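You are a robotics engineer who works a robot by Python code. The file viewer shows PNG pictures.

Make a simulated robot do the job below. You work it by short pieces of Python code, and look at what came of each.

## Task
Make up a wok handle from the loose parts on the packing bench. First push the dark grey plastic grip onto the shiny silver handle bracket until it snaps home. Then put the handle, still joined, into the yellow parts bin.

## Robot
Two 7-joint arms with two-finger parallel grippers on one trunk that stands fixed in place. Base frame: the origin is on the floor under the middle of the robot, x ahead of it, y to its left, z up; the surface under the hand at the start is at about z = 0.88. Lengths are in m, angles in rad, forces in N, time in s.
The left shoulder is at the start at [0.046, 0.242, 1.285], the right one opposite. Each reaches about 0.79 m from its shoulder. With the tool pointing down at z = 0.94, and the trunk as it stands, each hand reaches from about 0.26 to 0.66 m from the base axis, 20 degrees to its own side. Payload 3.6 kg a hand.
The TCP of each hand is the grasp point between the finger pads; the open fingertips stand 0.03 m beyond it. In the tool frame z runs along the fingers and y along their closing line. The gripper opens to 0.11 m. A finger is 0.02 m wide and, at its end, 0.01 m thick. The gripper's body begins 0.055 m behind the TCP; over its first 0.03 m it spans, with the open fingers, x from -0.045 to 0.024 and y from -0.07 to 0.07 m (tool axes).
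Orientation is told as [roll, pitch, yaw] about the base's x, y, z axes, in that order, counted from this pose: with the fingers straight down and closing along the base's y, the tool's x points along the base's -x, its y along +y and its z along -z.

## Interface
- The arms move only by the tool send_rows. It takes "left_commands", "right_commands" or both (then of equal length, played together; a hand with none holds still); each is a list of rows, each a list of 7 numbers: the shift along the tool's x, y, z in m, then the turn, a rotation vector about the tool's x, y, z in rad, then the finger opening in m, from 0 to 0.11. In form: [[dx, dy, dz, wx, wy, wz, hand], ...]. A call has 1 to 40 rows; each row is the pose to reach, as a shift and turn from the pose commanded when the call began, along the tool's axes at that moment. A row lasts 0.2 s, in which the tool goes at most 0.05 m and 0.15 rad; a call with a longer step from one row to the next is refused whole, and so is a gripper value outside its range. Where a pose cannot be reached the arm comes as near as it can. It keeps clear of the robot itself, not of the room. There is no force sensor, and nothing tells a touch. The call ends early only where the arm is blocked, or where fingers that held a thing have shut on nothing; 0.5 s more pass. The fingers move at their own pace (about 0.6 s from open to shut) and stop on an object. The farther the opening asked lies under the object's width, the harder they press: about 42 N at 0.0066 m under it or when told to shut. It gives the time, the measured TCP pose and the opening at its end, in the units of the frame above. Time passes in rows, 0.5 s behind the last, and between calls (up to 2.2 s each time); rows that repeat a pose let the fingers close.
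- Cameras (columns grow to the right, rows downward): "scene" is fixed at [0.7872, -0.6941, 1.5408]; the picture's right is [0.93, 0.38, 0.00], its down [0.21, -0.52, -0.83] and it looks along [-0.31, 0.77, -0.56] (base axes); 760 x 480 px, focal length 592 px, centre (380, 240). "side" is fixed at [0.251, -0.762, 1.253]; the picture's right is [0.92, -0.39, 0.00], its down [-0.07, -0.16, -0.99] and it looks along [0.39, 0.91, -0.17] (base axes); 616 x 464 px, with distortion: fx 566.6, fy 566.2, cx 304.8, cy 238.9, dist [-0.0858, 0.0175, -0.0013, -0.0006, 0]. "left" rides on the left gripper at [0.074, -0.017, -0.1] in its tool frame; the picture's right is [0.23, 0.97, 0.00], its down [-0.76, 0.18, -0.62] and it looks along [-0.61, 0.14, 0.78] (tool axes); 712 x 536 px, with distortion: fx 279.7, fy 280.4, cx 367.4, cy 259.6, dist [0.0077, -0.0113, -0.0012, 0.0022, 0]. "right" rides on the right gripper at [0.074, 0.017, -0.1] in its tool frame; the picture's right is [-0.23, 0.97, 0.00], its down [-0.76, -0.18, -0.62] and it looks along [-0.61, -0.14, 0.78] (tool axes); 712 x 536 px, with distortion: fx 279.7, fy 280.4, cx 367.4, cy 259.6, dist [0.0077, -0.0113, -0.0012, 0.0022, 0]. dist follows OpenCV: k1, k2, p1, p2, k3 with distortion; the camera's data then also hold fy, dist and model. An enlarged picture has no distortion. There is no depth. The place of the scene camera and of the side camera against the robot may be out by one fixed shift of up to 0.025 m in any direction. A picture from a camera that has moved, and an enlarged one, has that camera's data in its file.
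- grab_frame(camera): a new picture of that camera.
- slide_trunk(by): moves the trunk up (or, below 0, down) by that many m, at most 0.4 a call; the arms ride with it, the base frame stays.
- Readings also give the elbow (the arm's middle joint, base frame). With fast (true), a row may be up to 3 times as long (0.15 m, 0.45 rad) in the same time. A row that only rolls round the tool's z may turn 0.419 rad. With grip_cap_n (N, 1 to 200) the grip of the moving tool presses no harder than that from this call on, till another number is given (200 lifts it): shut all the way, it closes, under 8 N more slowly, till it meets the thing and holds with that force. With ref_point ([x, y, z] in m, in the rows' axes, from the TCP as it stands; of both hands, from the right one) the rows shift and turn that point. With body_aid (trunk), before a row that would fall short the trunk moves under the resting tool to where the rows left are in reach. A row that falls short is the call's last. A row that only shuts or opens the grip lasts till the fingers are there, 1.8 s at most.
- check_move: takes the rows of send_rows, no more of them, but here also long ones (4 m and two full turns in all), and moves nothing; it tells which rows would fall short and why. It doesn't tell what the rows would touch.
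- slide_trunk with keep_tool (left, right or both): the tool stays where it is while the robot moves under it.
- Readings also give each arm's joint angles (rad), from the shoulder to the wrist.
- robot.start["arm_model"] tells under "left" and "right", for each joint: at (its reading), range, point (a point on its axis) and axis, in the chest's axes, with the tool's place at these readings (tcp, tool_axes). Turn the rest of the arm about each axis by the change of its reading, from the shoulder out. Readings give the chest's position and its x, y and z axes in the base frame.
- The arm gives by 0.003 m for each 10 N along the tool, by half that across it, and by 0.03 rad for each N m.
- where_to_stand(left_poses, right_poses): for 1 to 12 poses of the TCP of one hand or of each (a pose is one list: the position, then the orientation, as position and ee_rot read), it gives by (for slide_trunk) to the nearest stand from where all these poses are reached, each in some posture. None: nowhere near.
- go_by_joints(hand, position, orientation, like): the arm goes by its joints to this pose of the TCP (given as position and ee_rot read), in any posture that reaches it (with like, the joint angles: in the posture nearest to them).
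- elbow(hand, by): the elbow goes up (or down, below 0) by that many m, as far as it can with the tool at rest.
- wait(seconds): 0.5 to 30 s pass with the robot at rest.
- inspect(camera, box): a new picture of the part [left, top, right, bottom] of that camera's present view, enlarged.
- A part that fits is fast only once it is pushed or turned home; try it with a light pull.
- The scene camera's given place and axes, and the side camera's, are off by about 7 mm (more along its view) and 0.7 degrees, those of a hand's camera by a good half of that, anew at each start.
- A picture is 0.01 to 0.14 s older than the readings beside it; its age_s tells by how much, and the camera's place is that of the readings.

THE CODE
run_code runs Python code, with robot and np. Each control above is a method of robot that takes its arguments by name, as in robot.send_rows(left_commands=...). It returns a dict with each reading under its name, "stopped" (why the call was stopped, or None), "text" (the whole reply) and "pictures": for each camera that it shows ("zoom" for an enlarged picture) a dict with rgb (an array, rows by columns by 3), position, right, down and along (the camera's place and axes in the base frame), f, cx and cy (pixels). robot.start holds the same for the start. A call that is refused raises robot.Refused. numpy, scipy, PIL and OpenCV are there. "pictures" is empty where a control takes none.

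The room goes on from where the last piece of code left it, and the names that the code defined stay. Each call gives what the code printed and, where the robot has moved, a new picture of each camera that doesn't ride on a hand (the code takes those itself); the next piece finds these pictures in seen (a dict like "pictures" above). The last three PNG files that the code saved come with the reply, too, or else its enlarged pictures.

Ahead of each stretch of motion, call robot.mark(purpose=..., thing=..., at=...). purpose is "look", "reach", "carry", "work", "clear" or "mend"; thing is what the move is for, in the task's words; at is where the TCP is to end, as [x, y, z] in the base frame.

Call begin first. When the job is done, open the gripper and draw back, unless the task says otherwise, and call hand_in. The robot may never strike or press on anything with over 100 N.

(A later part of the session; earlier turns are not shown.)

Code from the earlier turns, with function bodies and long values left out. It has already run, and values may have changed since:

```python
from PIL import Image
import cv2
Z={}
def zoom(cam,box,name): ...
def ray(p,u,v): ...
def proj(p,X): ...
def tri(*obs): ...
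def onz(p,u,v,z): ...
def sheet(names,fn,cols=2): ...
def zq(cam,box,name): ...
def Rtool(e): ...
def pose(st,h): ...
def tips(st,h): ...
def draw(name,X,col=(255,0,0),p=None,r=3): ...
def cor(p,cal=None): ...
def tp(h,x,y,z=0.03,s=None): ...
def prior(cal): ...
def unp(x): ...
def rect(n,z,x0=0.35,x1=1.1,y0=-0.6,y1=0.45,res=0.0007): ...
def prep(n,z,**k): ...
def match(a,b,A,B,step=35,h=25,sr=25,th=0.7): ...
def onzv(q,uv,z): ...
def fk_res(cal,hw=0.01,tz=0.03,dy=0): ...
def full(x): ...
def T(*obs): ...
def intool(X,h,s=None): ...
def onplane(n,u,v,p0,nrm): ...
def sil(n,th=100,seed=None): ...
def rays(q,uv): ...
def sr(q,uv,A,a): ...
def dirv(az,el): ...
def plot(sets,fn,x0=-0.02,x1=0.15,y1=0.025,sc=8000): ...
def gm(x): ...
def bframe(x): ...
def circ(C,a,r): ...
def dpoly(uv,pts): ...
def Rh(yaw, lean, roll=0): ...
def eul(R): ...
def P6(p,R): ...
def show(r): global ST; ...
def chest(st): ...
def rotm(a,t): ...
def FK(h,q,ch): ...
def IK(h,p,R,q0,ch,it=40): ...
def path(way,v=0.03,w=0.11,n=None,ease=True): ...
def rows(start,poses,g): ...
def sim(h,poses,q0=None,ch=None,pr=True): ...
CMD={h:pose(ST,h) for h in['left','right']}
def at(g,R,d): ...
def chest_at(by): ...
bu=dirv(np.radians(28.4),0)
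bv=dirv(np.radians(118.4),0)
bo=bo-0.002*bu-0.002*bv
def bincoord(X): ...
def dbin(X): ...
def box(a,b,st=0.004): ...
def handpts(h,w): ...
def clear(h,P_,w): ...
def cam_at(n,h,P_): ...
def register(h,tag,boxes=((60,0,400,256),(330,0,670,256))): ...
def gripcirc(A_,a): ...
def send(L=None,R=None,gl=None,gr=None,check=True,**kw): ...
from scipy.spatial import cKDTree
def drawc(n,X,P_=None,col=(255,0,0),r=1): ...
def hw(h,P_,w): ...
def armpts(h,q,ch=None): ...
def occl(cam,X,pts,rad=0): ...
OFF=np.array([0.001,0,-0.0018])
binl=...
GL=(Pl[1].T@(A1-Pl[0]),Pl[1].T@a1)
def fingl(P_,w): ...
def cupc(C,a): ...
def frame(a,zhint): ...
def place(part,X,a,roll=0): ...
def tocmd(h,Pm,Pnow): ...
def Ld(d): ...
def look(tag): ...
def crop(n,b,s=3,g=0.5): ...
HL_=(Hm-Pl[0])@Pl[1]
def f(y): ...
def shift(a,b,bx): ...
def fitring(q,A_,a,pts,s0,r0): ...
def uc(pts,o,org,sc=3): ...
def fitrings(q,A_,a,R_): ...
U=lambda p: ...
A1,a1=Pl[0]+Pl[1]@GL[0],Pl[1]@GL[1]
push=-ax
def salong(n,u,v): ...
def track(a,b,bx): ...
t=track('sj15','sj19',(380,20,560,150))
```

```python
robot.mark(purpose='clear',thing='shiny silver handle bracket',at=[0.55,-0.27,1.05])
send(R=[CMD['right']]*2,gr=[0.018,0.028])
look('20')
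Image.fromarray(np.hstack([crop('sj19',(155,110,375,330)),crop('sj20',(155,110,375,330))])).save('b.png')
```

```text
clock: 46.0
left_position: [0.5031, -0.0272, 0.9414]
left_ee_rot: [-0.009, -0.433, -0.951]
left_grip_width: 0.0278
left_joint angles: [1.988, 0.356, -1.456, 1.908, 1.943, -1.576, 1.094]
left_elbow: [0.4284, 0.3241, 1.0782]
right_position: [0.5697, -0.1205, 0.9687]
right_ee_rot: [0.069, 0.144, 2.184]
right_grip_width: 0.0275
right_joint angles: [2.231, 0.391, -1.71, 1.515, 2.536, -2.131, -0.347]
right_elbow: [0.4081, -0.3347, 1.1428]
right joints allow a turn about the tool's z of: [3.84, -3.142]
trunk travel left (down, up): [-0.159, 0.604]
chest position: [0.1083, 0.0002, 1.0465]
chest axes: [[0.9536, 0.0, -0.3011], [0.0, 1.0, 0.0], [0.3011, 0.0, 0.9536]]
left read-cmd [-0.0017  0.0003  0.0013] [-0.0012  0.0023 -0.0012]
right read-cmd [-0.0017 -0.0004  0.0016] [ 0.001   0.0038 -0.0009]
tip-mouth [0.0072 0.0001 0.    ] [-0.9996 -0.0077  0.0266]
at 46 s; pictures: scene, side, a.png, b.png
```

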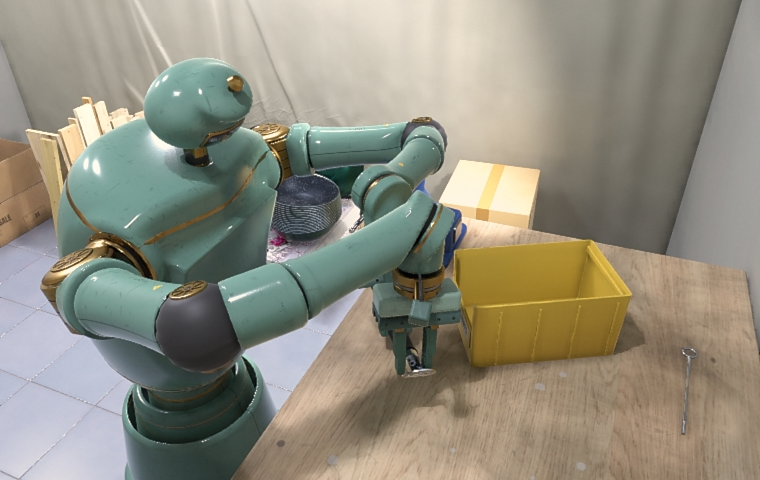

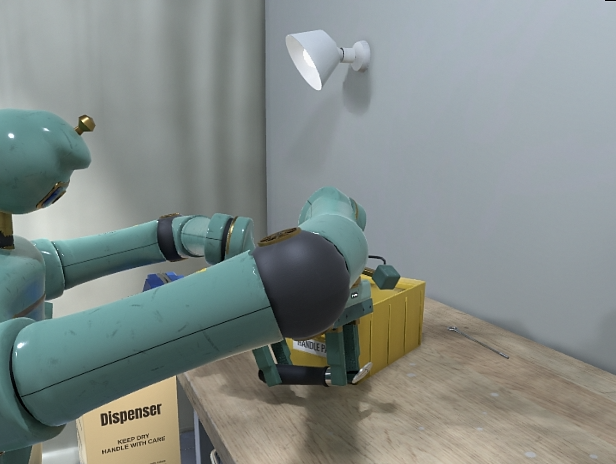

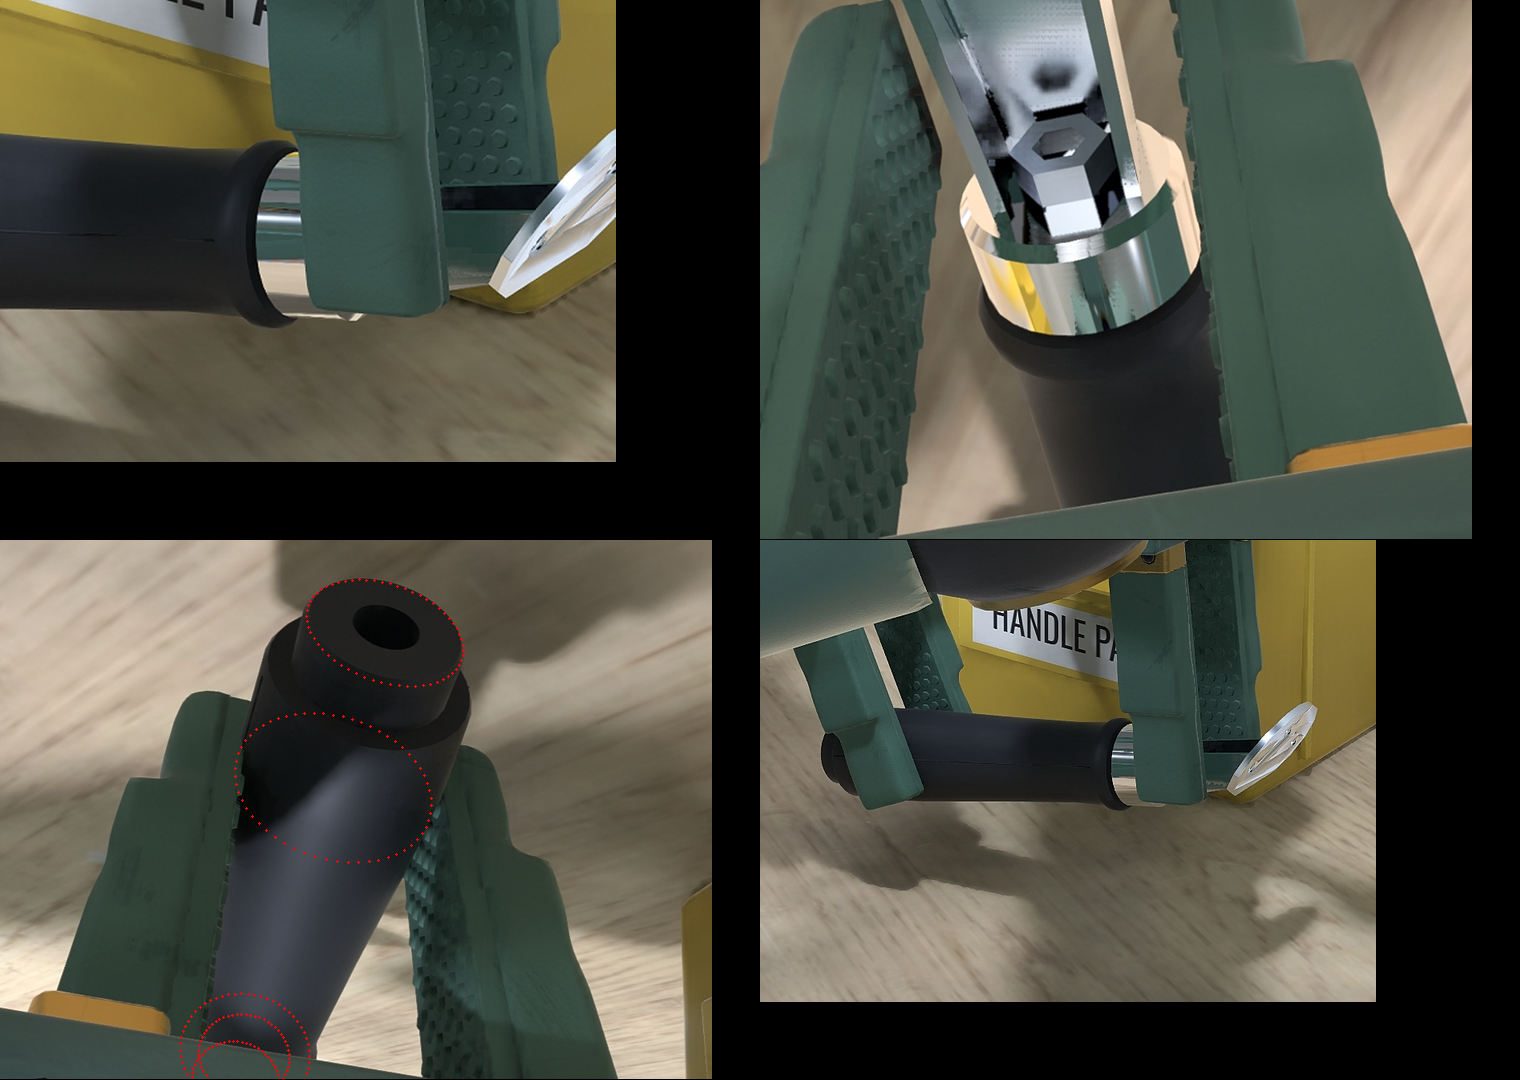

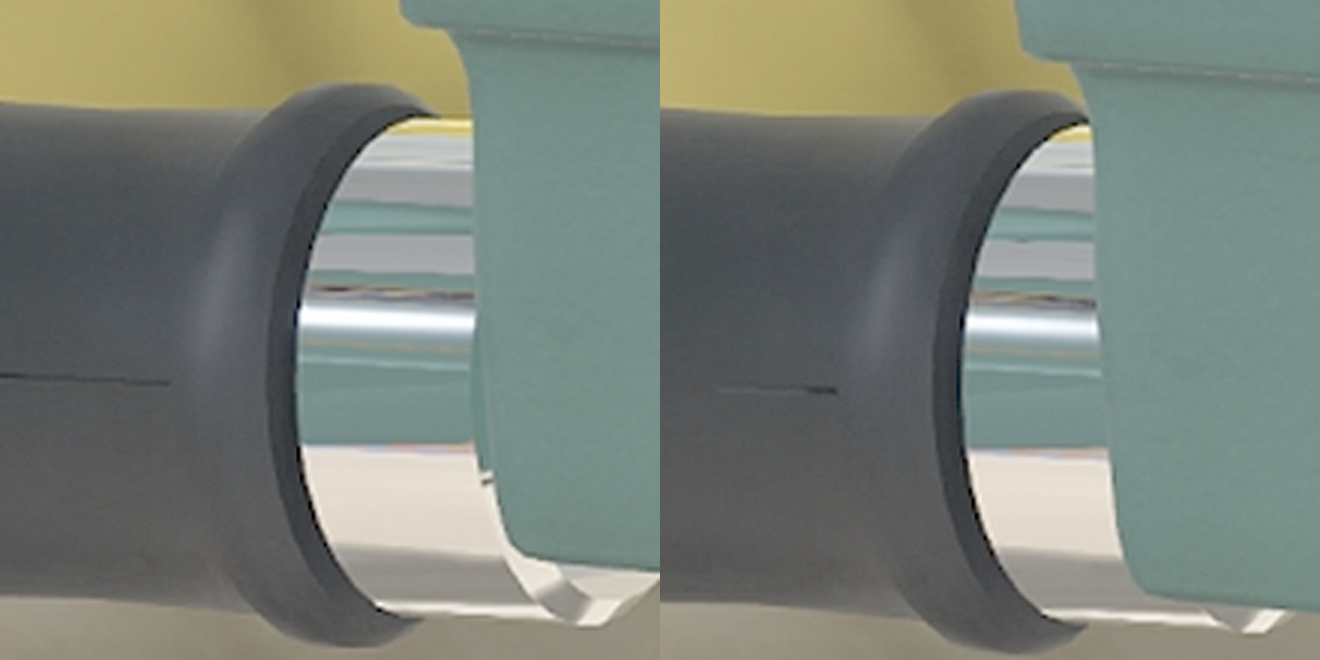

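```python
p,R=CMD['right']
end=(np.array([0.545,-0.27,1.055]),Rh(112,-8))
pr=path([CMD['right'],(p-R[:,2]*0.03,R),(p-R[:,2]*0.065,R),end],v=0.022)
g=np.interp(np.arange(len(pr)),[0,3],[0.036,0.065])
sim('right',pr)
robot.mark(purpose='clear',thing='shiny silver handle bracket',at=[float(x) for x in end[0]])
send(R=pr,gr=g)
Pl=register('left','l21',((250,0,590,256),(400,0,660,195),(400,150,660,345)))
zq('scene',[345,295,485,395],'cj21');zq('left',[270,150,480,305],'lg21');zq('side',[296,350,366,402],'sj21');zq('side',[245,325,385,430],'sk21')
sheet([drawc('cj21',Pl[0]+HL_@Pl[1].T),'sj21',drawc('lg21',gripcirc(*GL),(np.zeros(3),np.eye(3))),drawc('sk21',Pl[0]+HL_@Pl[1].T)],'a.png')
```

```text
right [ 2.49  0.77 -1.79  1.62  2.73 -2.3  -0.29] err 0.0001 elbow [ 0.33  -0.438  1.176] 1.142
clock: 49.0
left_position: [0.5031, -0.0273, 0.9414]
left_ee_rot: [-0.008, -0.434, -0.953]
left_grip_width: 0.0278
left_joint angles: [1.988, 0.356, -1.456, 1.908, 1.943, -1.576, 1.094]
left_elbow: [0.4284, 0.3241, 1.0782]
right_position: [0.544, -0.2706, 1.0567]
right_ee_rot: [0.006, 0.136, 1.955]
right_grip_width: 0.0645
right_joint angles: [2.501, 0.771, -1.801, 1.621, 2.744, -2.304, -0.297]
right_elbow: [0.329, -0.4408, 1.1766]
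right joints allow a turn about the tool's z of: [2.793, -2.967]
trunk travel left (down, up): [-0.159, 0.604]
chest position: [0.1083, 0.0001, 1.0465]
chest axes: [[0.9536, 0.0001, -0.3012], [0.0, 1.0, 0.0002], [0.3012, -0.0001, 0.9536]]
left read-cmd [-0.0017  0.0002  0.0013] [-0.0015  0.001  -0.0027]
right read-cmd [-0.001  -0.0006  0.0017] [ 0.0011  0.0069 -0.0006]
reg left 15 [ 0.0005 -0.0011  0.0008  0.0006 -0.0003  0.005 ] 0.021747235887475264
at 49 s; pictures: scene, side, a.png
```

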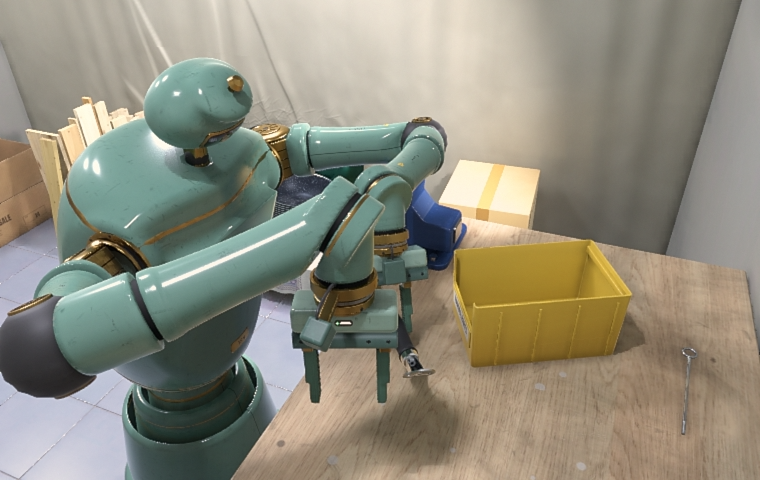

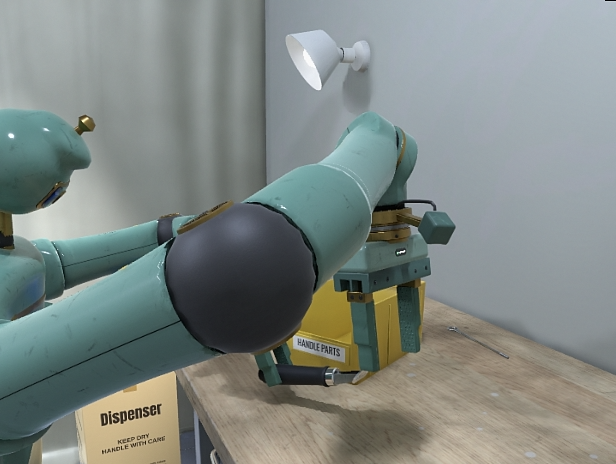

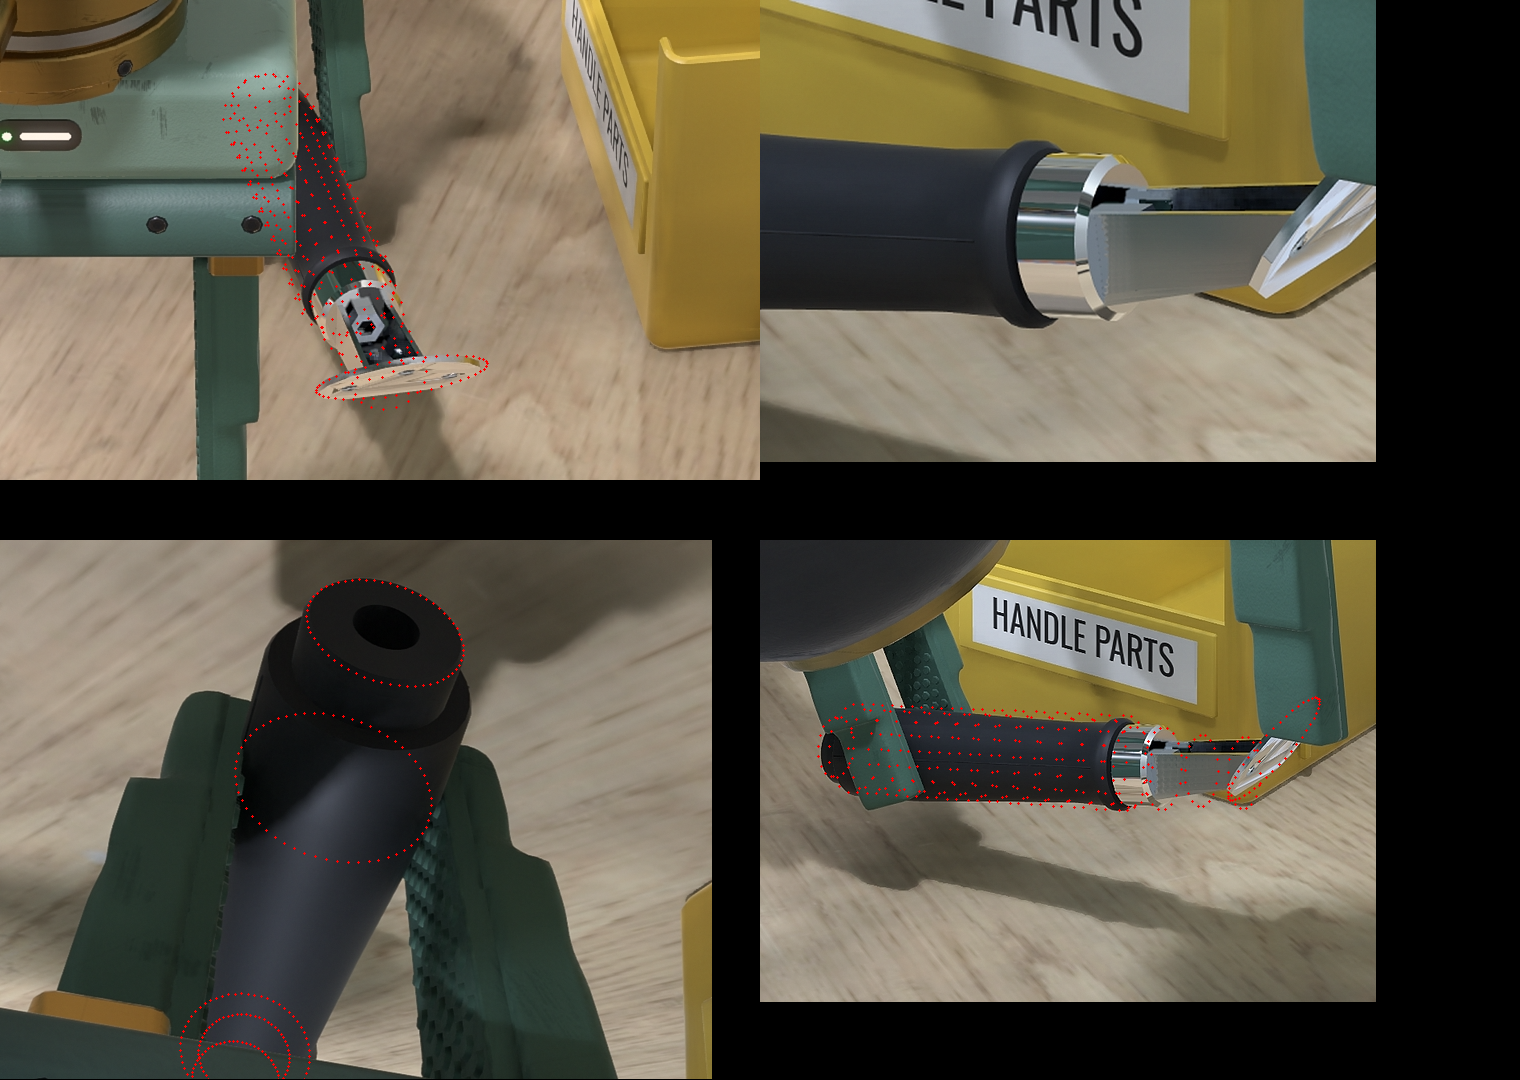

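```python
def plane_of(q,a,b):
    o,d1=ray(q,*a);_,d2=ray(q,*b);n=np.cross(d1,d2);return o,n/np.linalg.norm(n)
o,nn=plane_of(cor('r_bin'),(372,98),(441,298))
for uv in[(237,275),(292,250)]:print('far floor edge',bincoord(onplane('s_bin',*uv,o,nn)))
print(bincoord(onplane('r_bin',441,298,bo+bv*0.1425,bv)),bincoord(onplane('r_bin',441,298,bo+bu*0.2265,bu)),bincoord(onplane('l_bin',342,409,bo+bv*0.0075,bv)),bincoord(onplane('l_bin',342,409,bo+bu*0.2265,bu)))
def binpose(u_tail,zaxis,v=0.075,yaw=0,pit=0):
    a=-dirv(np.radians(28.4+yaw),np.radians(pit));g=bo+bu*(u_tail+0.033)+bv*v+[0,0,zaxis]
    return place(GL,g-a*0.095,a)
def gp_(xyz,az,pit):
    a=-dirv(np.radians(az),np.radians(pit));return place(GL,np.array(xyz)-a*0.095,a)
ZF=0.884
way=[Pl,gp_([0.512,-0.025,0.985],-45,9),gp_([0.565,0.005,1.035],-8,5),binpose(0.012,1.02,pit=2),binpose(0.027,0.975),binpose(0.034,ZF+0.015+0.012)]
pl=path(way,v=0.018,w=0.11);print(len(pl))
HRn=hw('right',pose(ST,'right'),.065);vise=box([.36,.195,.9],[.43,.34,1.006],.01);q=ST['left_joint angles']
for P_ in pl:
    X=P_[0]+HL_@P_[1].T;H=hw('left',P_,.028);q,e=IK('left',*P_,q,chest(ST));ap,ar=armpts('left',q)
    print(P_[0],'handle-bin %.3f hand-bin %.3f right %.3f vise %.3f armbin %.3f'%(dbin(X),dbin(H),cKDTree(HRn).query(np.vstack([X,H[::5]]))[0].min(),(cKDTree(vise).query(ap)[0]-ar).min(),dbin(ap)-.045),q.round(2),round(e,3))
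print(robot.check_move(left_commands=rows(CMD['left'],[tocmd('left',a,Pl) for a in pl],0))['text'])
```

```text
far floor edge [[0.1437 0.1414 0.89  ]]
far floor edge [[0.1981 0.1416 0.8892]]
[[0.2259 0.1425 0.8869]] [[0.2265 0.1428 0.8863]] [[0.2254 0.0075 0.8865]] [[0.2265 0.0068 0.8849]]
26
[ 0.5036 -0.0282  0.9443] handle-bin 0.085 hand-bin 0.059 right 0.108 vise 0.016 armbin 0.107 [ 2.    0.35 -1.46  1.9   1.95 -1.58  1.1 ] 0.0
[ 0.5037 -0.0276  0.9505] handle-bin 0.083 hand-bin 0.059 right 0.107 vise 0.020 armbin 0.112 [ 2.01  0.35 -1.45  1.9   1.96 -1.59  1.12] 0.0
[ 0.5039 -0.0266  0.9606] handle-bin 0.080 hand-bin 0.059 right 0.105 vise 0.026 armbin 0.120 [ 2.04  0.35 -1.45  1.89  1.99 -1.6   1.15] 0.0
[ 0.5046 -0.0249  0.9741] handle-bin 0.075 hand-bin 0.060 right 0.105 vise 0.034 armbin 0.131 [ 2.08  0.35 -1.45  1.88  2.03 -1.62  1.19] 0.0
[ 0.5058 -0.0225  0.9896] handle-bin 0.069 hand-bin 0.064 right 0.108 vise 0.044 armbin 0.144 [ 2.13  0.34 -1.45  1.86  2.07 -1.64  1.23] 0.0
[ 0.5076 -0.0195  1.0038] handle-bin 0.059 hand-bin 0.071 right 0.111 vise 0.054 armbin 0.156 [ 2.17  0.34 -1.46  1.84  2.11 -1.66  1.28] 0.0
[ 0.5118 -0.0159  1.0162] handle-bin 0.042 hand-bin 0.078 right 0.125 vise 0.067 armbin 0.168 [ 2.23  0.33 -1.49  1.81  2.16 -1.69  1.39] 0.0
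[ 0.5193 -0.0119  1.0282] handle-bin 0.028 hand-bin 0.078 right 0.139 vise 0.077 armbin 0.178 [ 2.29  0.31 -1.52  1.76  2.2  -1.71  1.47] 0.0
[ 0.5291 -0.0074  1.0389] handle-bin 0.017 hand-bin 0.072 right 0.157 vise 0.085 armbin 0.185 [ 2.33  0.29 -1.55  1.71  2.24 -1.74  1.55] 0.0
[ 0.5403 -0.0025  1.0473] handle-bin 0.018 hand-bin 0.064 right 0.157 vise 0.092 armbin 0.191 [ 2.37  0.27 -1.58  1.64  2.28 -1.77  1.62] 0.0
[0.5518 0.0026 1.0524] handle-bin 0.023 hand-bin 0.057 right 0.158 vise 0.098 armbin 0.193 [ 2.4   0.25 -1.62  1.58  2.32 -1.79  1.69] 0.0
[0.5629 0.0081 1.0534] handle-bin 0.027 hand-bin 0.051 right 0.161 vise 0.100 armbin 0.192 [ 2.42  0.22 -1.66  1.52  2.35 -1.81  1.76] 0.0
[0.576  0.0149 1.0526] handle-bin 0.028 hand-bin 0.044 right 0.167 vise 0.102 armbin 0.189 [ 2.43  0.2  -1.71  1.46  2.37 -1.82  1.82] 0.0
[0.5909 0.0227 1.0509] handle-bin 0.031 hand-bin 0.039 right 0.170 vise 0.102 armbin 0.184 [ 2.44  0.18 -1.75  1.38  2.39 -1.84  1.88] 0.0
[0.606  0.0306 1.0482] handle-bin 0.036 hand-bin 0.040 right 0.176 vise 0.101 armbin 0.179 [ 2.43  0.16 -1.79  1.3   2.41 -1.86  1.93] 0.0
[0.6197 0.0379 1.0447] handle-bin 0.042 hand-bin 0.043 right 0.173 vise 0.099 armbin 0.173 [ 2.43  0.13 -1.83  1.22  2.44 -1.88  1.99] 0.0
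[0.6304 0.0436 1.0404] handle-bin 0.047 hand-bin 0.047 right 0.164 vise 0.097 armbin 0.168 [ 2.42  0.09 -1.87  1.14  2.47 -1.9   2.05] 0.0
[0.6377 0.0475 1.0318] handle-bin 0.035 hand-bin 0.046 right 0.164 vise 0.093 armbin 0.159 [ 2.4   0.08 -1.88  1.11  2.47 -1.89  2.06] 0.0
[0.6435 0.0506 1.0126] handle-bin 0.018 hand-bin 0.042 right 0.170 vise 0.085 armbin 0.142 [ 2.36  0.09 -1.88  1.11  2.44 -1.86  2.04] 0.0
[0.6472 0.0527 0.9923] handle-bin 0.009 hand-bin 0.036 right 0.175 vise 0.078 armbin 0.124 [ 2.33  0.1  -1.89  1.12  2.4  -1.83  2.03] 0.0
[0.6498 0.0541 0.9744] handle-bin 0.010 hand-bin 0.020 right 0.180 vise 0.072 armbin 0.108 [ 2.3   0.11 -1.9   1.14  2.36 -1.79  2.03] 0.0
[0.6516 0.0551 0.9586] handle-bin 0.014 hand-bin 0.014 right 0.185 vise 0.066 armbin 0.094 [ 2.27  0.12 -1.9   1.15  2.33 -1.76  2.02] 0.0
[0.6526 0.0556 0.9461] handle-bin 0.013 hand-bin 0.013 right 0.189 vise 0.062 armbin 0.083 [ 2.25  0.12 -1.91  1.16  2.3  -1.73  2.02] 0.0
[0.653  0.0558 0.9371] handle-bin 0.013 hand-bin 0.013 right 0.193 vise 0.059 armbin 0.075 [ 2.24  0.12 -1.91  1.17  2.28 -1.71  2.02] 0.0
[0.6531 0.0559 0.9317] handle-bin 0.013 hand-bin 0.013 right 0.195 vise 0.057 armbin 0.070 [ 2.23  0.12 -1.92  1.18  2.27 -1.7   2.02] 0.0
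[0.6531 0.0559 0.9299] handle-bin 0.013 hand-bin 0.013 right 0.196 vise 0.057 armbin 0.069 [ 2.22  0.12 -1.92  1.18  2.26 -1.7   2.02] 0.0
every row is in reach
at 49 s; pictures: scene, side
```

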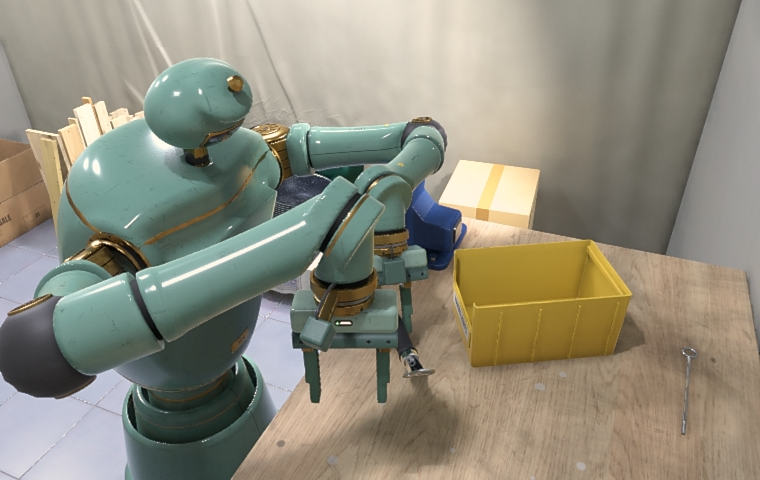

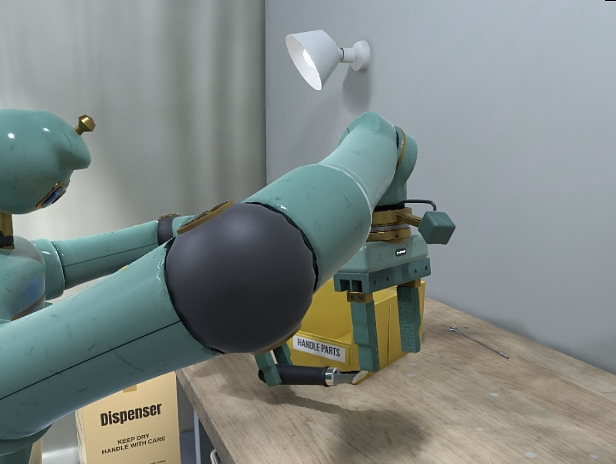

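```python
Pend=binpose(0.033,0.913)
way=[Pl,gp_([0.512,-0.025,0.988],-45,9),gp_([0.565,0.005,1.038],-8,5),binpose(0.008,1.02,pit=2),binpose(0.022,0.975),Pend]
pl=path(way,v=0.018,w=0.11)
print(min(dbin(P_[0]+HL_@P_[1].T) for P_ in pl),min(dbin(hw('left',P_,.028)) for P_ in pl))
pl=[tocmd('left',a,Pl) for a in pl]
robot.mark(purpose='carry',thing='wok handle, into the yellow parts bin',at=[float(x) for x in pl[-1][0]-[0,0,0.012]])
send(L=pl,gl=0.0)
print(pose(ST,'left')[0]-OFF-Pend[0])
r=robot.grab_frame(camera='left');Z['l22']=dict(r['pictures']['left'],cam='left');Image.fromarray(r['pictures']['left']['rgb']).save('b.png')
zq('scene',[435,200,655,345],'c22');zq('side',[270,240,440,370],'s22');zq('left',[200,90,540,345],'lg22');zq('scene',[460,215,560,285],'cc22')
Pl=(pose(ST,'left')[0]-OFF,pose(ST,'left')[1])
sheet([drawc('c22',Pl[0]+HL_@Pl[1].T),'s22',drawc('lg22',gripcirc(*GL),(np.zeros(3),np.eye(3))),'cc22'],'a.png')
```

```text
0.012581162364528104 0.01248572657910527
clock: 54.5
left_position: [0.6519, 0.0556, 0.9301]
left_ee_rot: [0.0, -0.261, 0.505]
left_grip_width: 0.0278
left_joint angles: [2.231, 0.126, -1.922, 1.185, 2.267, -1.7, 2.026]
left_elbow: [0.4238, 0.2549, 1.14]
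right_position: [0.5441, -0.2703, 1.0568]
right_ee_rot: [0.006, 0.137, 1.956]
right_grip_width: 0.0645
right_joint angles: [2.501, 0.77, -1.801, 1.621, 2.744, -2.304, -0.295]
right_elbow: [0.329, -0.4371, 1.1767]
left joints allow a turn about the tool's z of: [5.411, -1.396]
trunk travel left (down, up): [-0.159, 0.604]
chest position: [0.1083, 0.0001, 1.0465]
chest axes: [[0.9536, 0.0, -0.3012], [0.0, 1.0, 0.0001], [0.3012, -0.0001, 0.9536]]
left read-cmd [-0.0016 -0.0007  0.0003] [0.0015 0.0016 0.0017]
right read-cmd [-0.0009 -0.0003  0.0018] [0.0002 0.0065 0.0004]
[-0.0013  0.0002 -0.    ]
at 55 s; pictures: scene, side, b.png, a.png
```

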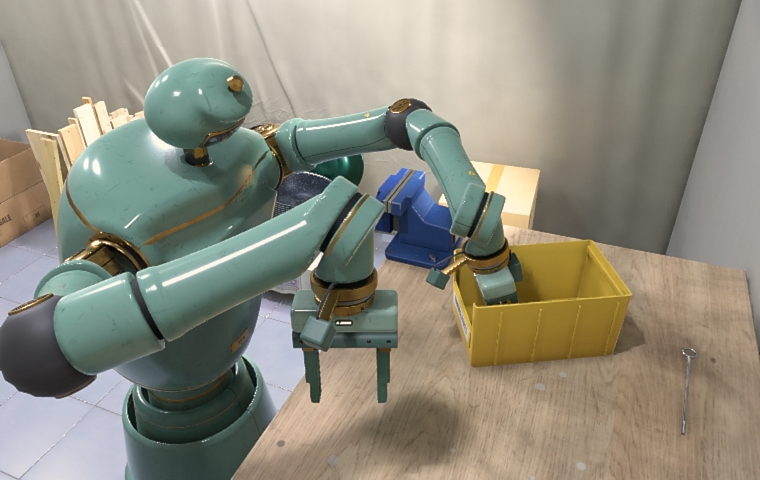

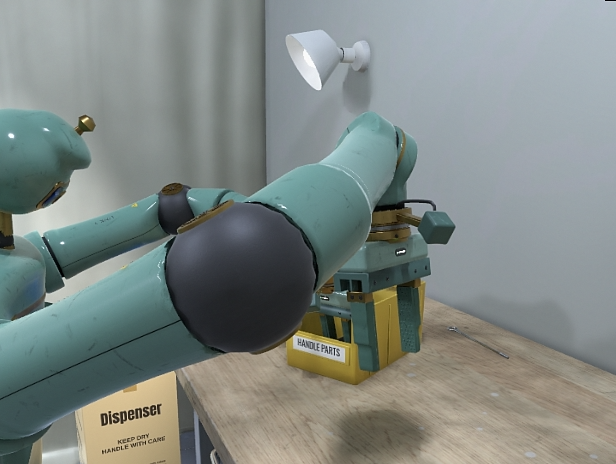

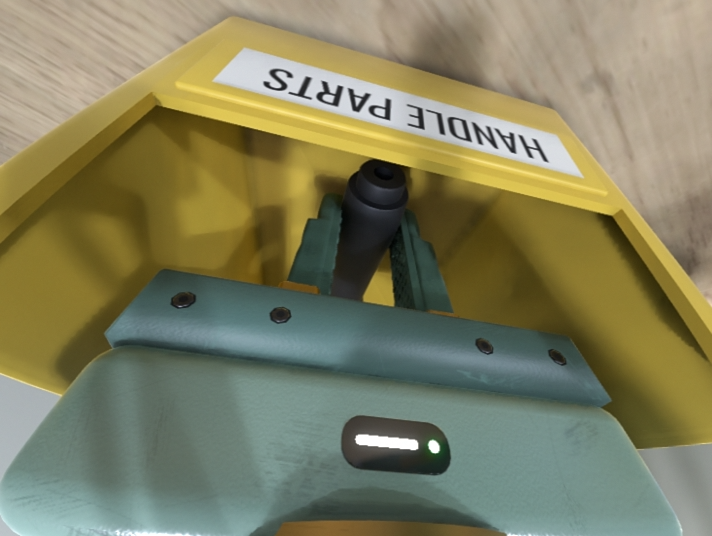

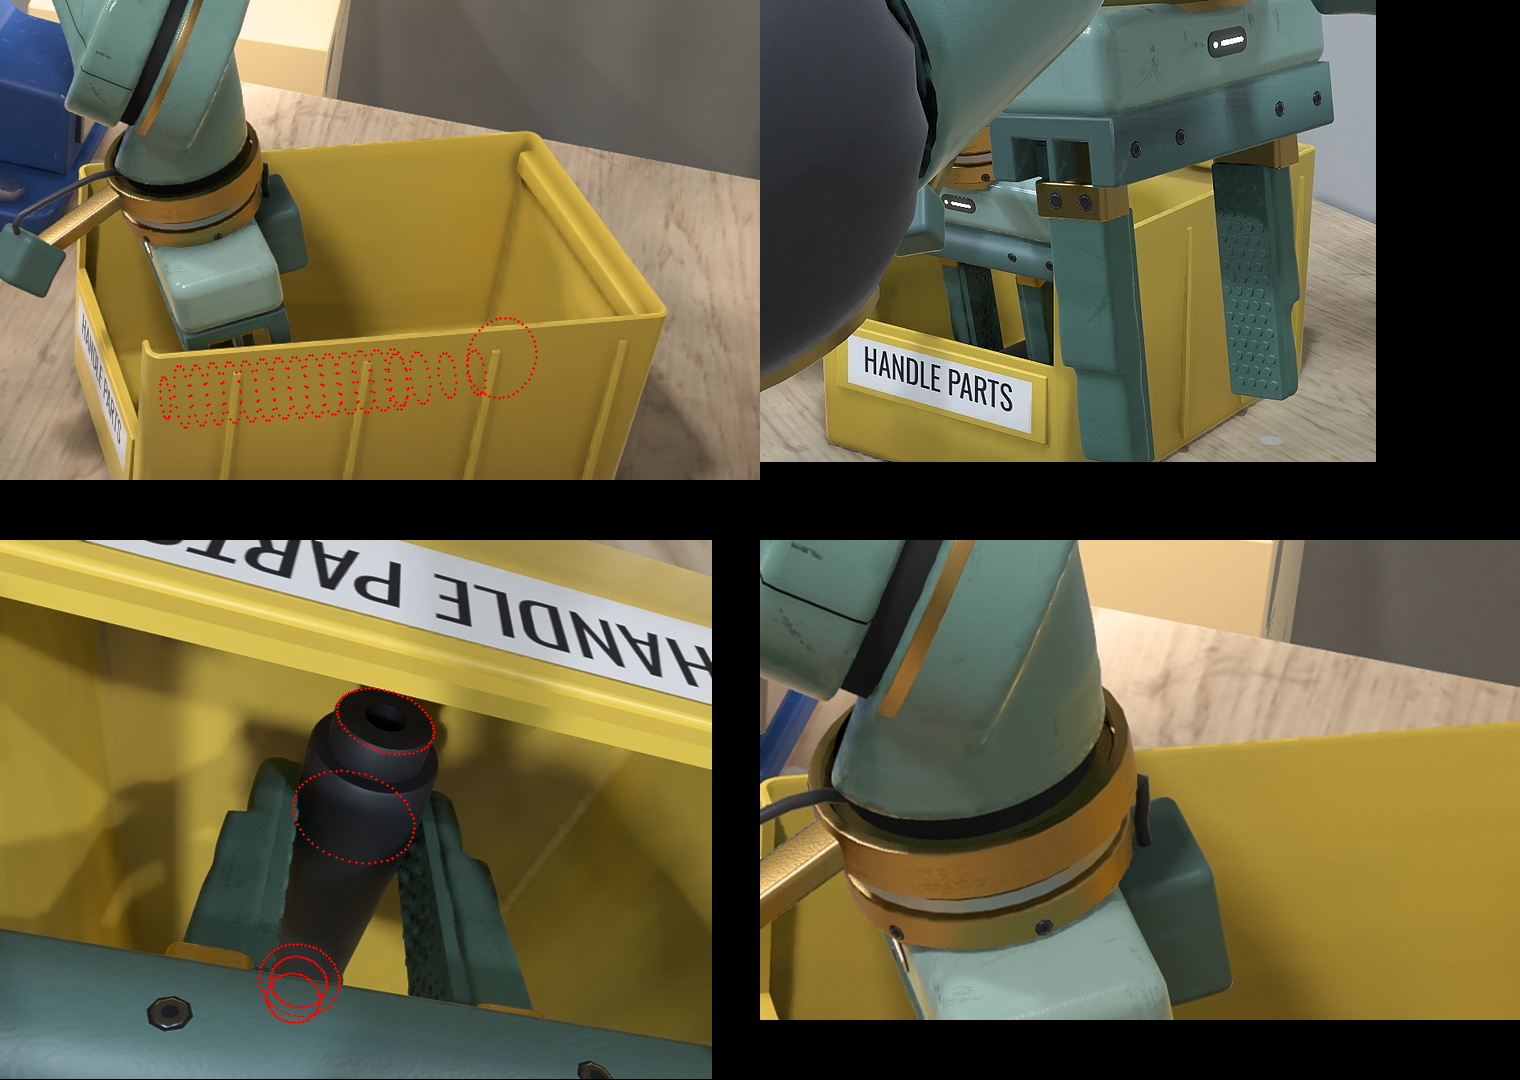

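```python
q22=cam_at('lg22','left',Pl)
o,nn=plane_of(q22,(600,232),(500,355))
for uv in[(237,275),(292,250)]:print('far floor edge',bincoord(onplane('s_bin',*uv,o,nn)))
for uv in[(372,98),(441,298)]:print('far floor edge',bincoord(onplane('r_bin',*uv,o,nn)))
zq('scene',[550,275,610,315],'cp22');zq('left',[400,170,540,275],'lf22');zq('left',[190,130,350,250],'ln22')
def enh(n):
    im=Z[n]['rgb'].astype(float).mean(2);im=cv2.createCLAHE(4,(4,4)).apply(im.astype(np.uint8));Z[n+'e']=dict(Z[n],rgb=np.dstack([im]*3));return n+'e'
sheet(['cp22',enh('lf22'),enh('ln22'),enh('s_bin')],'a.png')
```

```text
far floor edge [[0.1285 0.1309 0.8967]]
far floor edge [[0.1772 0.128  0.8978]]
far floor edge [[0.0531 0.1465 0.8784]]
far floor edge [[0.2678 0.1604 0.844 ]]
at 55 s; pictures: a.png
```

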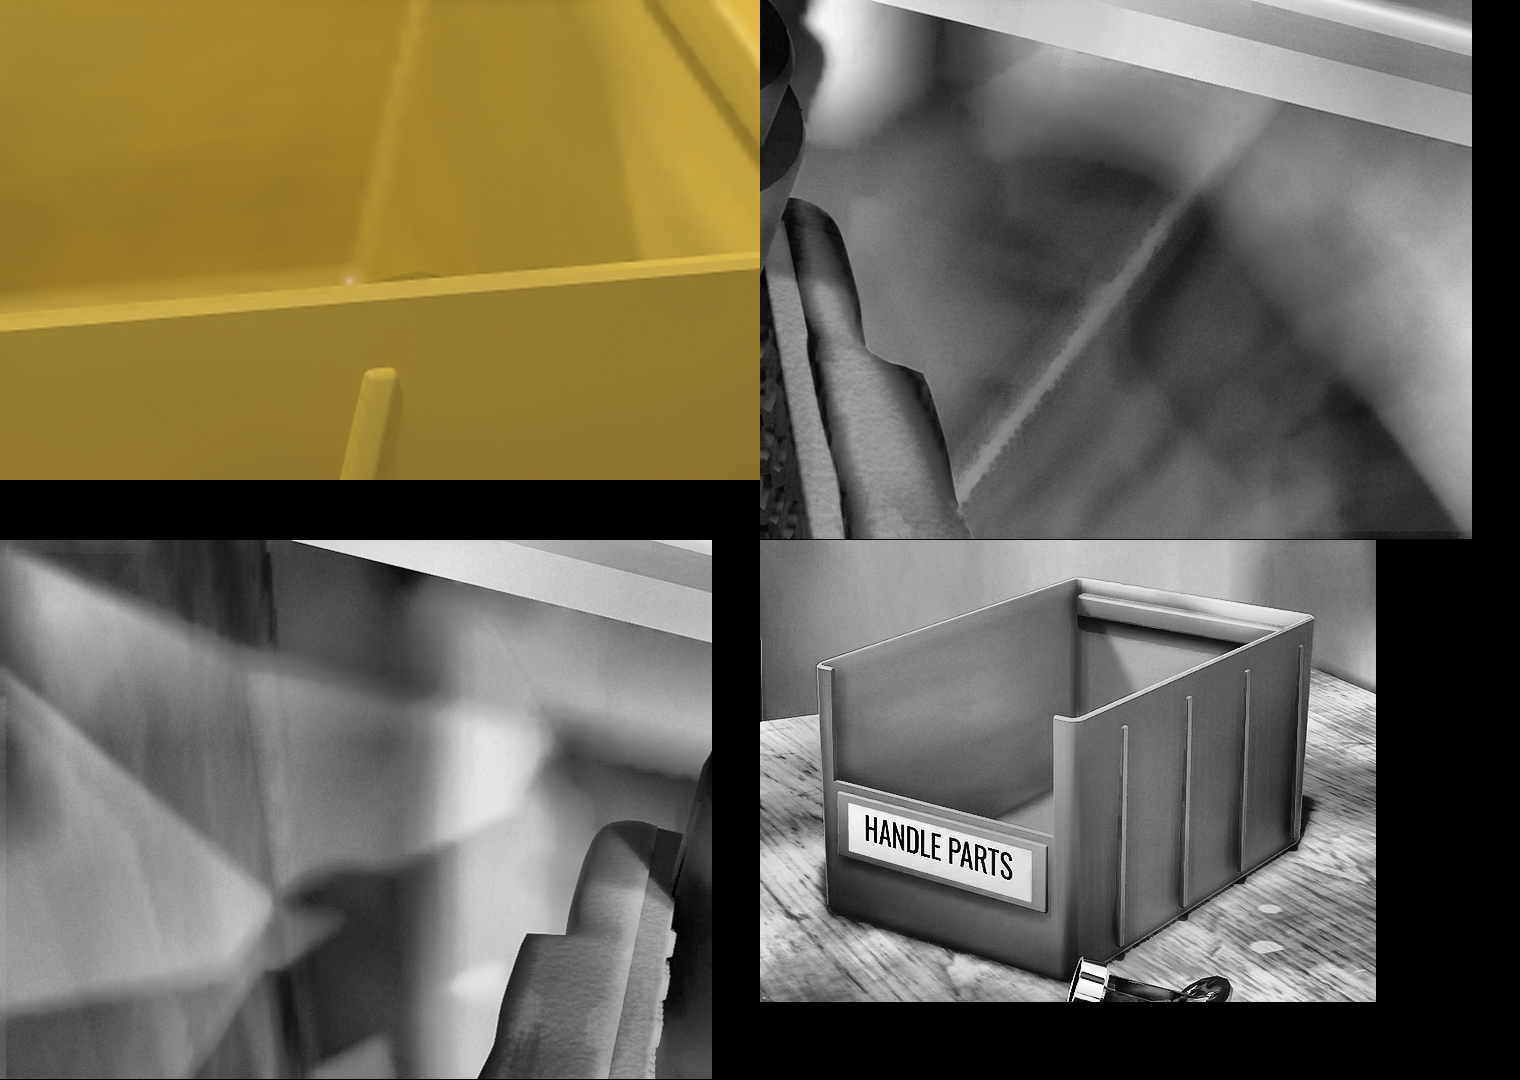

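```python
p,R=CMD['left'];dn=(p-[0,0,0.0138],R)
robot.mark(purpose='carry',thing='wok handle, into the yellow parts bin',at=[float(x) for x in dn[0]])
send(L=[(p-[0,0,d],R) for d in[0.004,0.009,0.012,0.0138]],gl=0.0)
zq('left',[200,90,540,345],'lg23')
robot.mark(purpose='clear',thing='wok handle',at=[0.635,0.047,1.08])
send(L=[dn,dn],gl=[0.03,0.05])
zq('left',[200,90,540,345],'lg24');zq('scene',[435,200,655,345],'c24')
sheet([drawc('lg23',gripcirc(*GL),(np.zeros(3),np.eye(3))),drawc('lg24',gripcirc(*GL),(np.zeros(3),np.eye(3))),'c24'],'a.png')
```

```text
clock: 55.4
left_position: [0.6535, 0.0554, 0.9183]
left_ee_rot: [0.0, -0.263, 0.507]
left_grip_width: 0.0278
left_joint angles: [2.211, 0.127, -1.927, 1.197, 2.239, -1.676, 2.03]
left_elbow: [0.4256, 0.2539, 1.1331]
right_position: [0.5441, -0.2702, 1.0568]
right_ee_rot: [0.006, 0.137, 1.956]
right_grip_width: 0.0645
right_joint angles: [2.501, 0.77, -1.801, 1.621, 2.744, -2.306, -0.295]
right_elbow: [0.329, -0.4371, 1.1767]
left joints allow a turn about the tool's z of: [5.411, -1.396]
trunk travel left (down, up): [-0.159, 0.604]
chest position: [0.1083, 0.0001, 1.0465]
chest axes: [[0.9536, 0.0, -0.3012], [0.0, 1.0, 0.0001], [0.3012, 0.0, 0.9536]]
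left read-cmd [ 0.     -0.0009  0.0023] [ 0.0025 -0.0002  0.0037]
right read-cmd [-0.0009 -0.0002  0.0018] [0.0002 0.0065 0.0004]
clock: 56.3
left_position: [0.651, 0.0558, 0.9169]
left_ee_rot: [-0.002, -0.259, 0.507]
left_grip_width: 0.0498
left_joint angles: [2.211, 0.131, -1.927, 1.201, 2.239, -1.674, 2.032]
left_elbow: [0.4274, 0.2549, 1.1326]
right_position: [0.5441, -0.2703, 1.0568]
right_ee_rot: [0.006, 0.137, 1.956]
right_grip_width: 0.0645
right_joint angles: [2.501, 0.77, -1.801, 1.621, 2.744, -2.304, -0.295]
right_elbow: [0.329, -0.4371, 1.1767]
left joints allow a turn about the tool's z of: [5.411, -1.396]
trunk travel left (down, up): [-0.159, 0.604]
chest position: [0.1083, 0.0001, 1.0465]
chest axes: [[0.9536, 0.0, -0.3012], [0.0, 1.0, 0.0001], [0.3012, -0.0001, 0.9536]]
left read-cmd [-0.0025 -0.0005  0.0009] [-0.0011  0.0024  0.0032]
right read-cmd [-0.0009 -0.0003  0.0018] [0.0002 0.0065 0.0004]
at 56 s; pictures: scene, side, a.png
```

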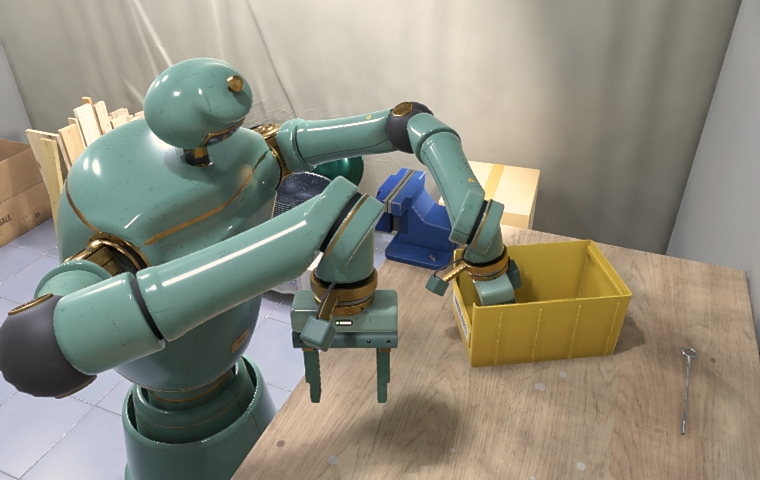

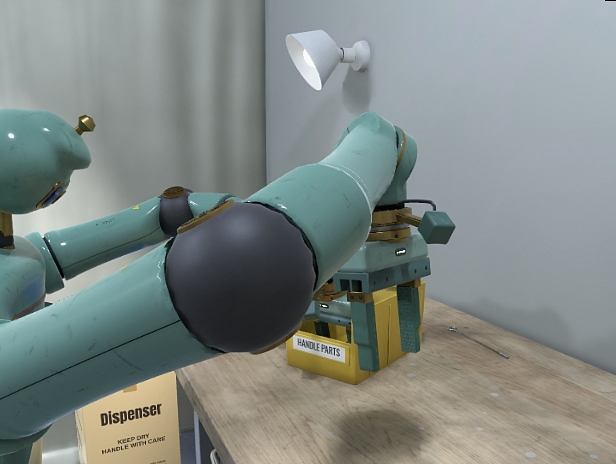

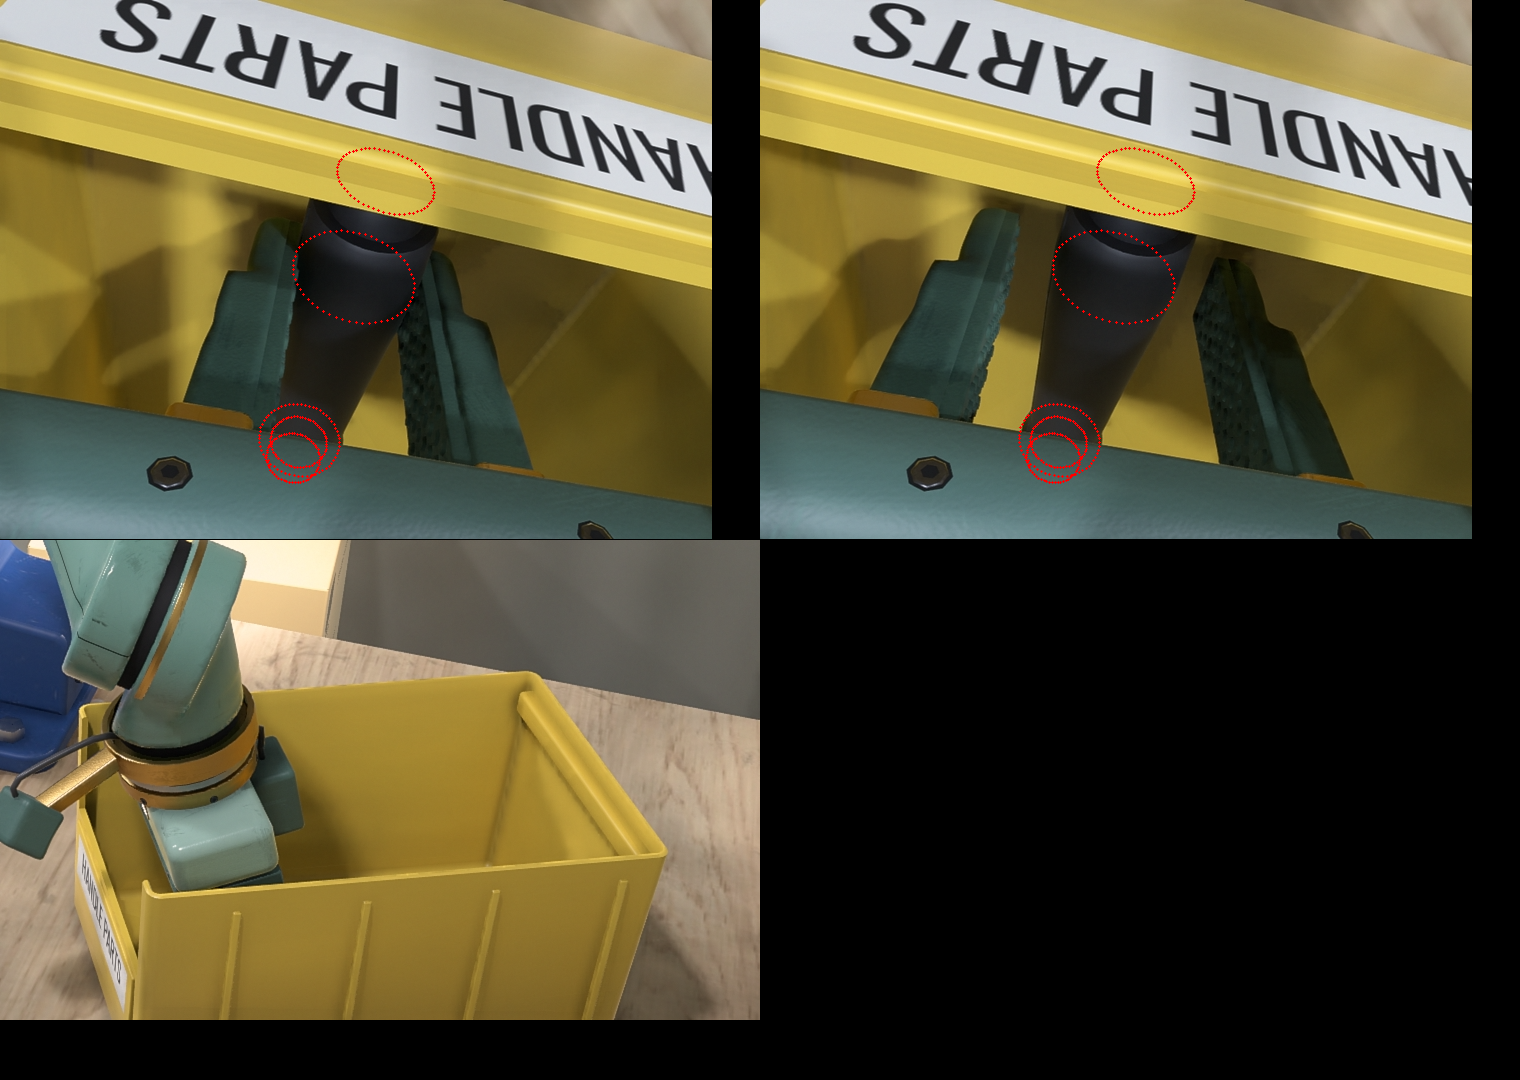

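```python
p,R=CMD['left']
pl=path([CMD['left'],(p+[0,0,0.07],R),(p+[0,0,0.17]-bu*0.015,R)],v=0.025)
g=[0.05 if a[0][2]<1.03 else 0.09 for a in pl]
assert min(dbin(hw('left',(a[0]-OFF,a[1]),w)) for a,w in zip(pl,g))>0.006
robot.mark(purpose='clear',thing='wok handle',at=[float(x) for x in pl[-1][0]])
send(L=pl,gl=g)
r=robot.grab_frame(camera='left');Image.fromarray(r['pictures']['left']['rgb']).save('b.png')
Jf=dn[0]+dn[1]@(GL[0]+GL[1]*0.0)
Z['l25']=dict(r['pictures']['left'],cam='left');u,v=proj(cam_at('l25','left',pose(ST,'left')),Jf)[0]
zq('left',[u-55,v-40,u+55,v+43],'lj25');zq('left',[u-150,max(0,v-140),u+150,v+85],'lk25');zq('scene',[435,230,655,375],'c25')
sheet(['lj25','lk25',drawc('c25',binl),drawc('c_bin',binl)],'a.png')
```

```text
clock: 58.5
left_position: [0.6386, 0.0479, 1.0881]
left_ee_rot: [-0.002, -0.259, 0.505]
left_grip_width: 0.0898
left_joint angles: [2.456, 0.024, -1.84, 0.906, 2.621, -2.072, 2.023]
left_elbow: [0.3959, 0.2213, 1.2049]
right_position: [0.544, -0.2703, 1.0568]
right_ee_rot: [0.006, 0.137, 1.956]
right_grip_width: 0.0645
right_joint angles: [2.501, 0.768, -1.801, 1.621, 2.744, -2.306, -0.295]
right_elbow: [0.329, -0.4371, 1.1767]
left joints allow a turn about the tool's z of: [5.585, -1.047]
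trunk travel left (down, up): [-0.159, 0.604]
chest position: [0.1082, 0.0, 1.0465]
chest axes: [[0.9536, 0.0001, -0.3011], [0.0, 1.0, 0.0002], [0.3011, -0.0002, 0.9536]]
left read-cmd [-0.0017 -0.0013  0.0021] [-0.0011  0.0024  0.0012]
right read-cmd [-0.001  -0.0003  0.0018] [0.0002 0.0065 0.0004]
at 59 s; pictures: scene, side, b.png, a.png
```

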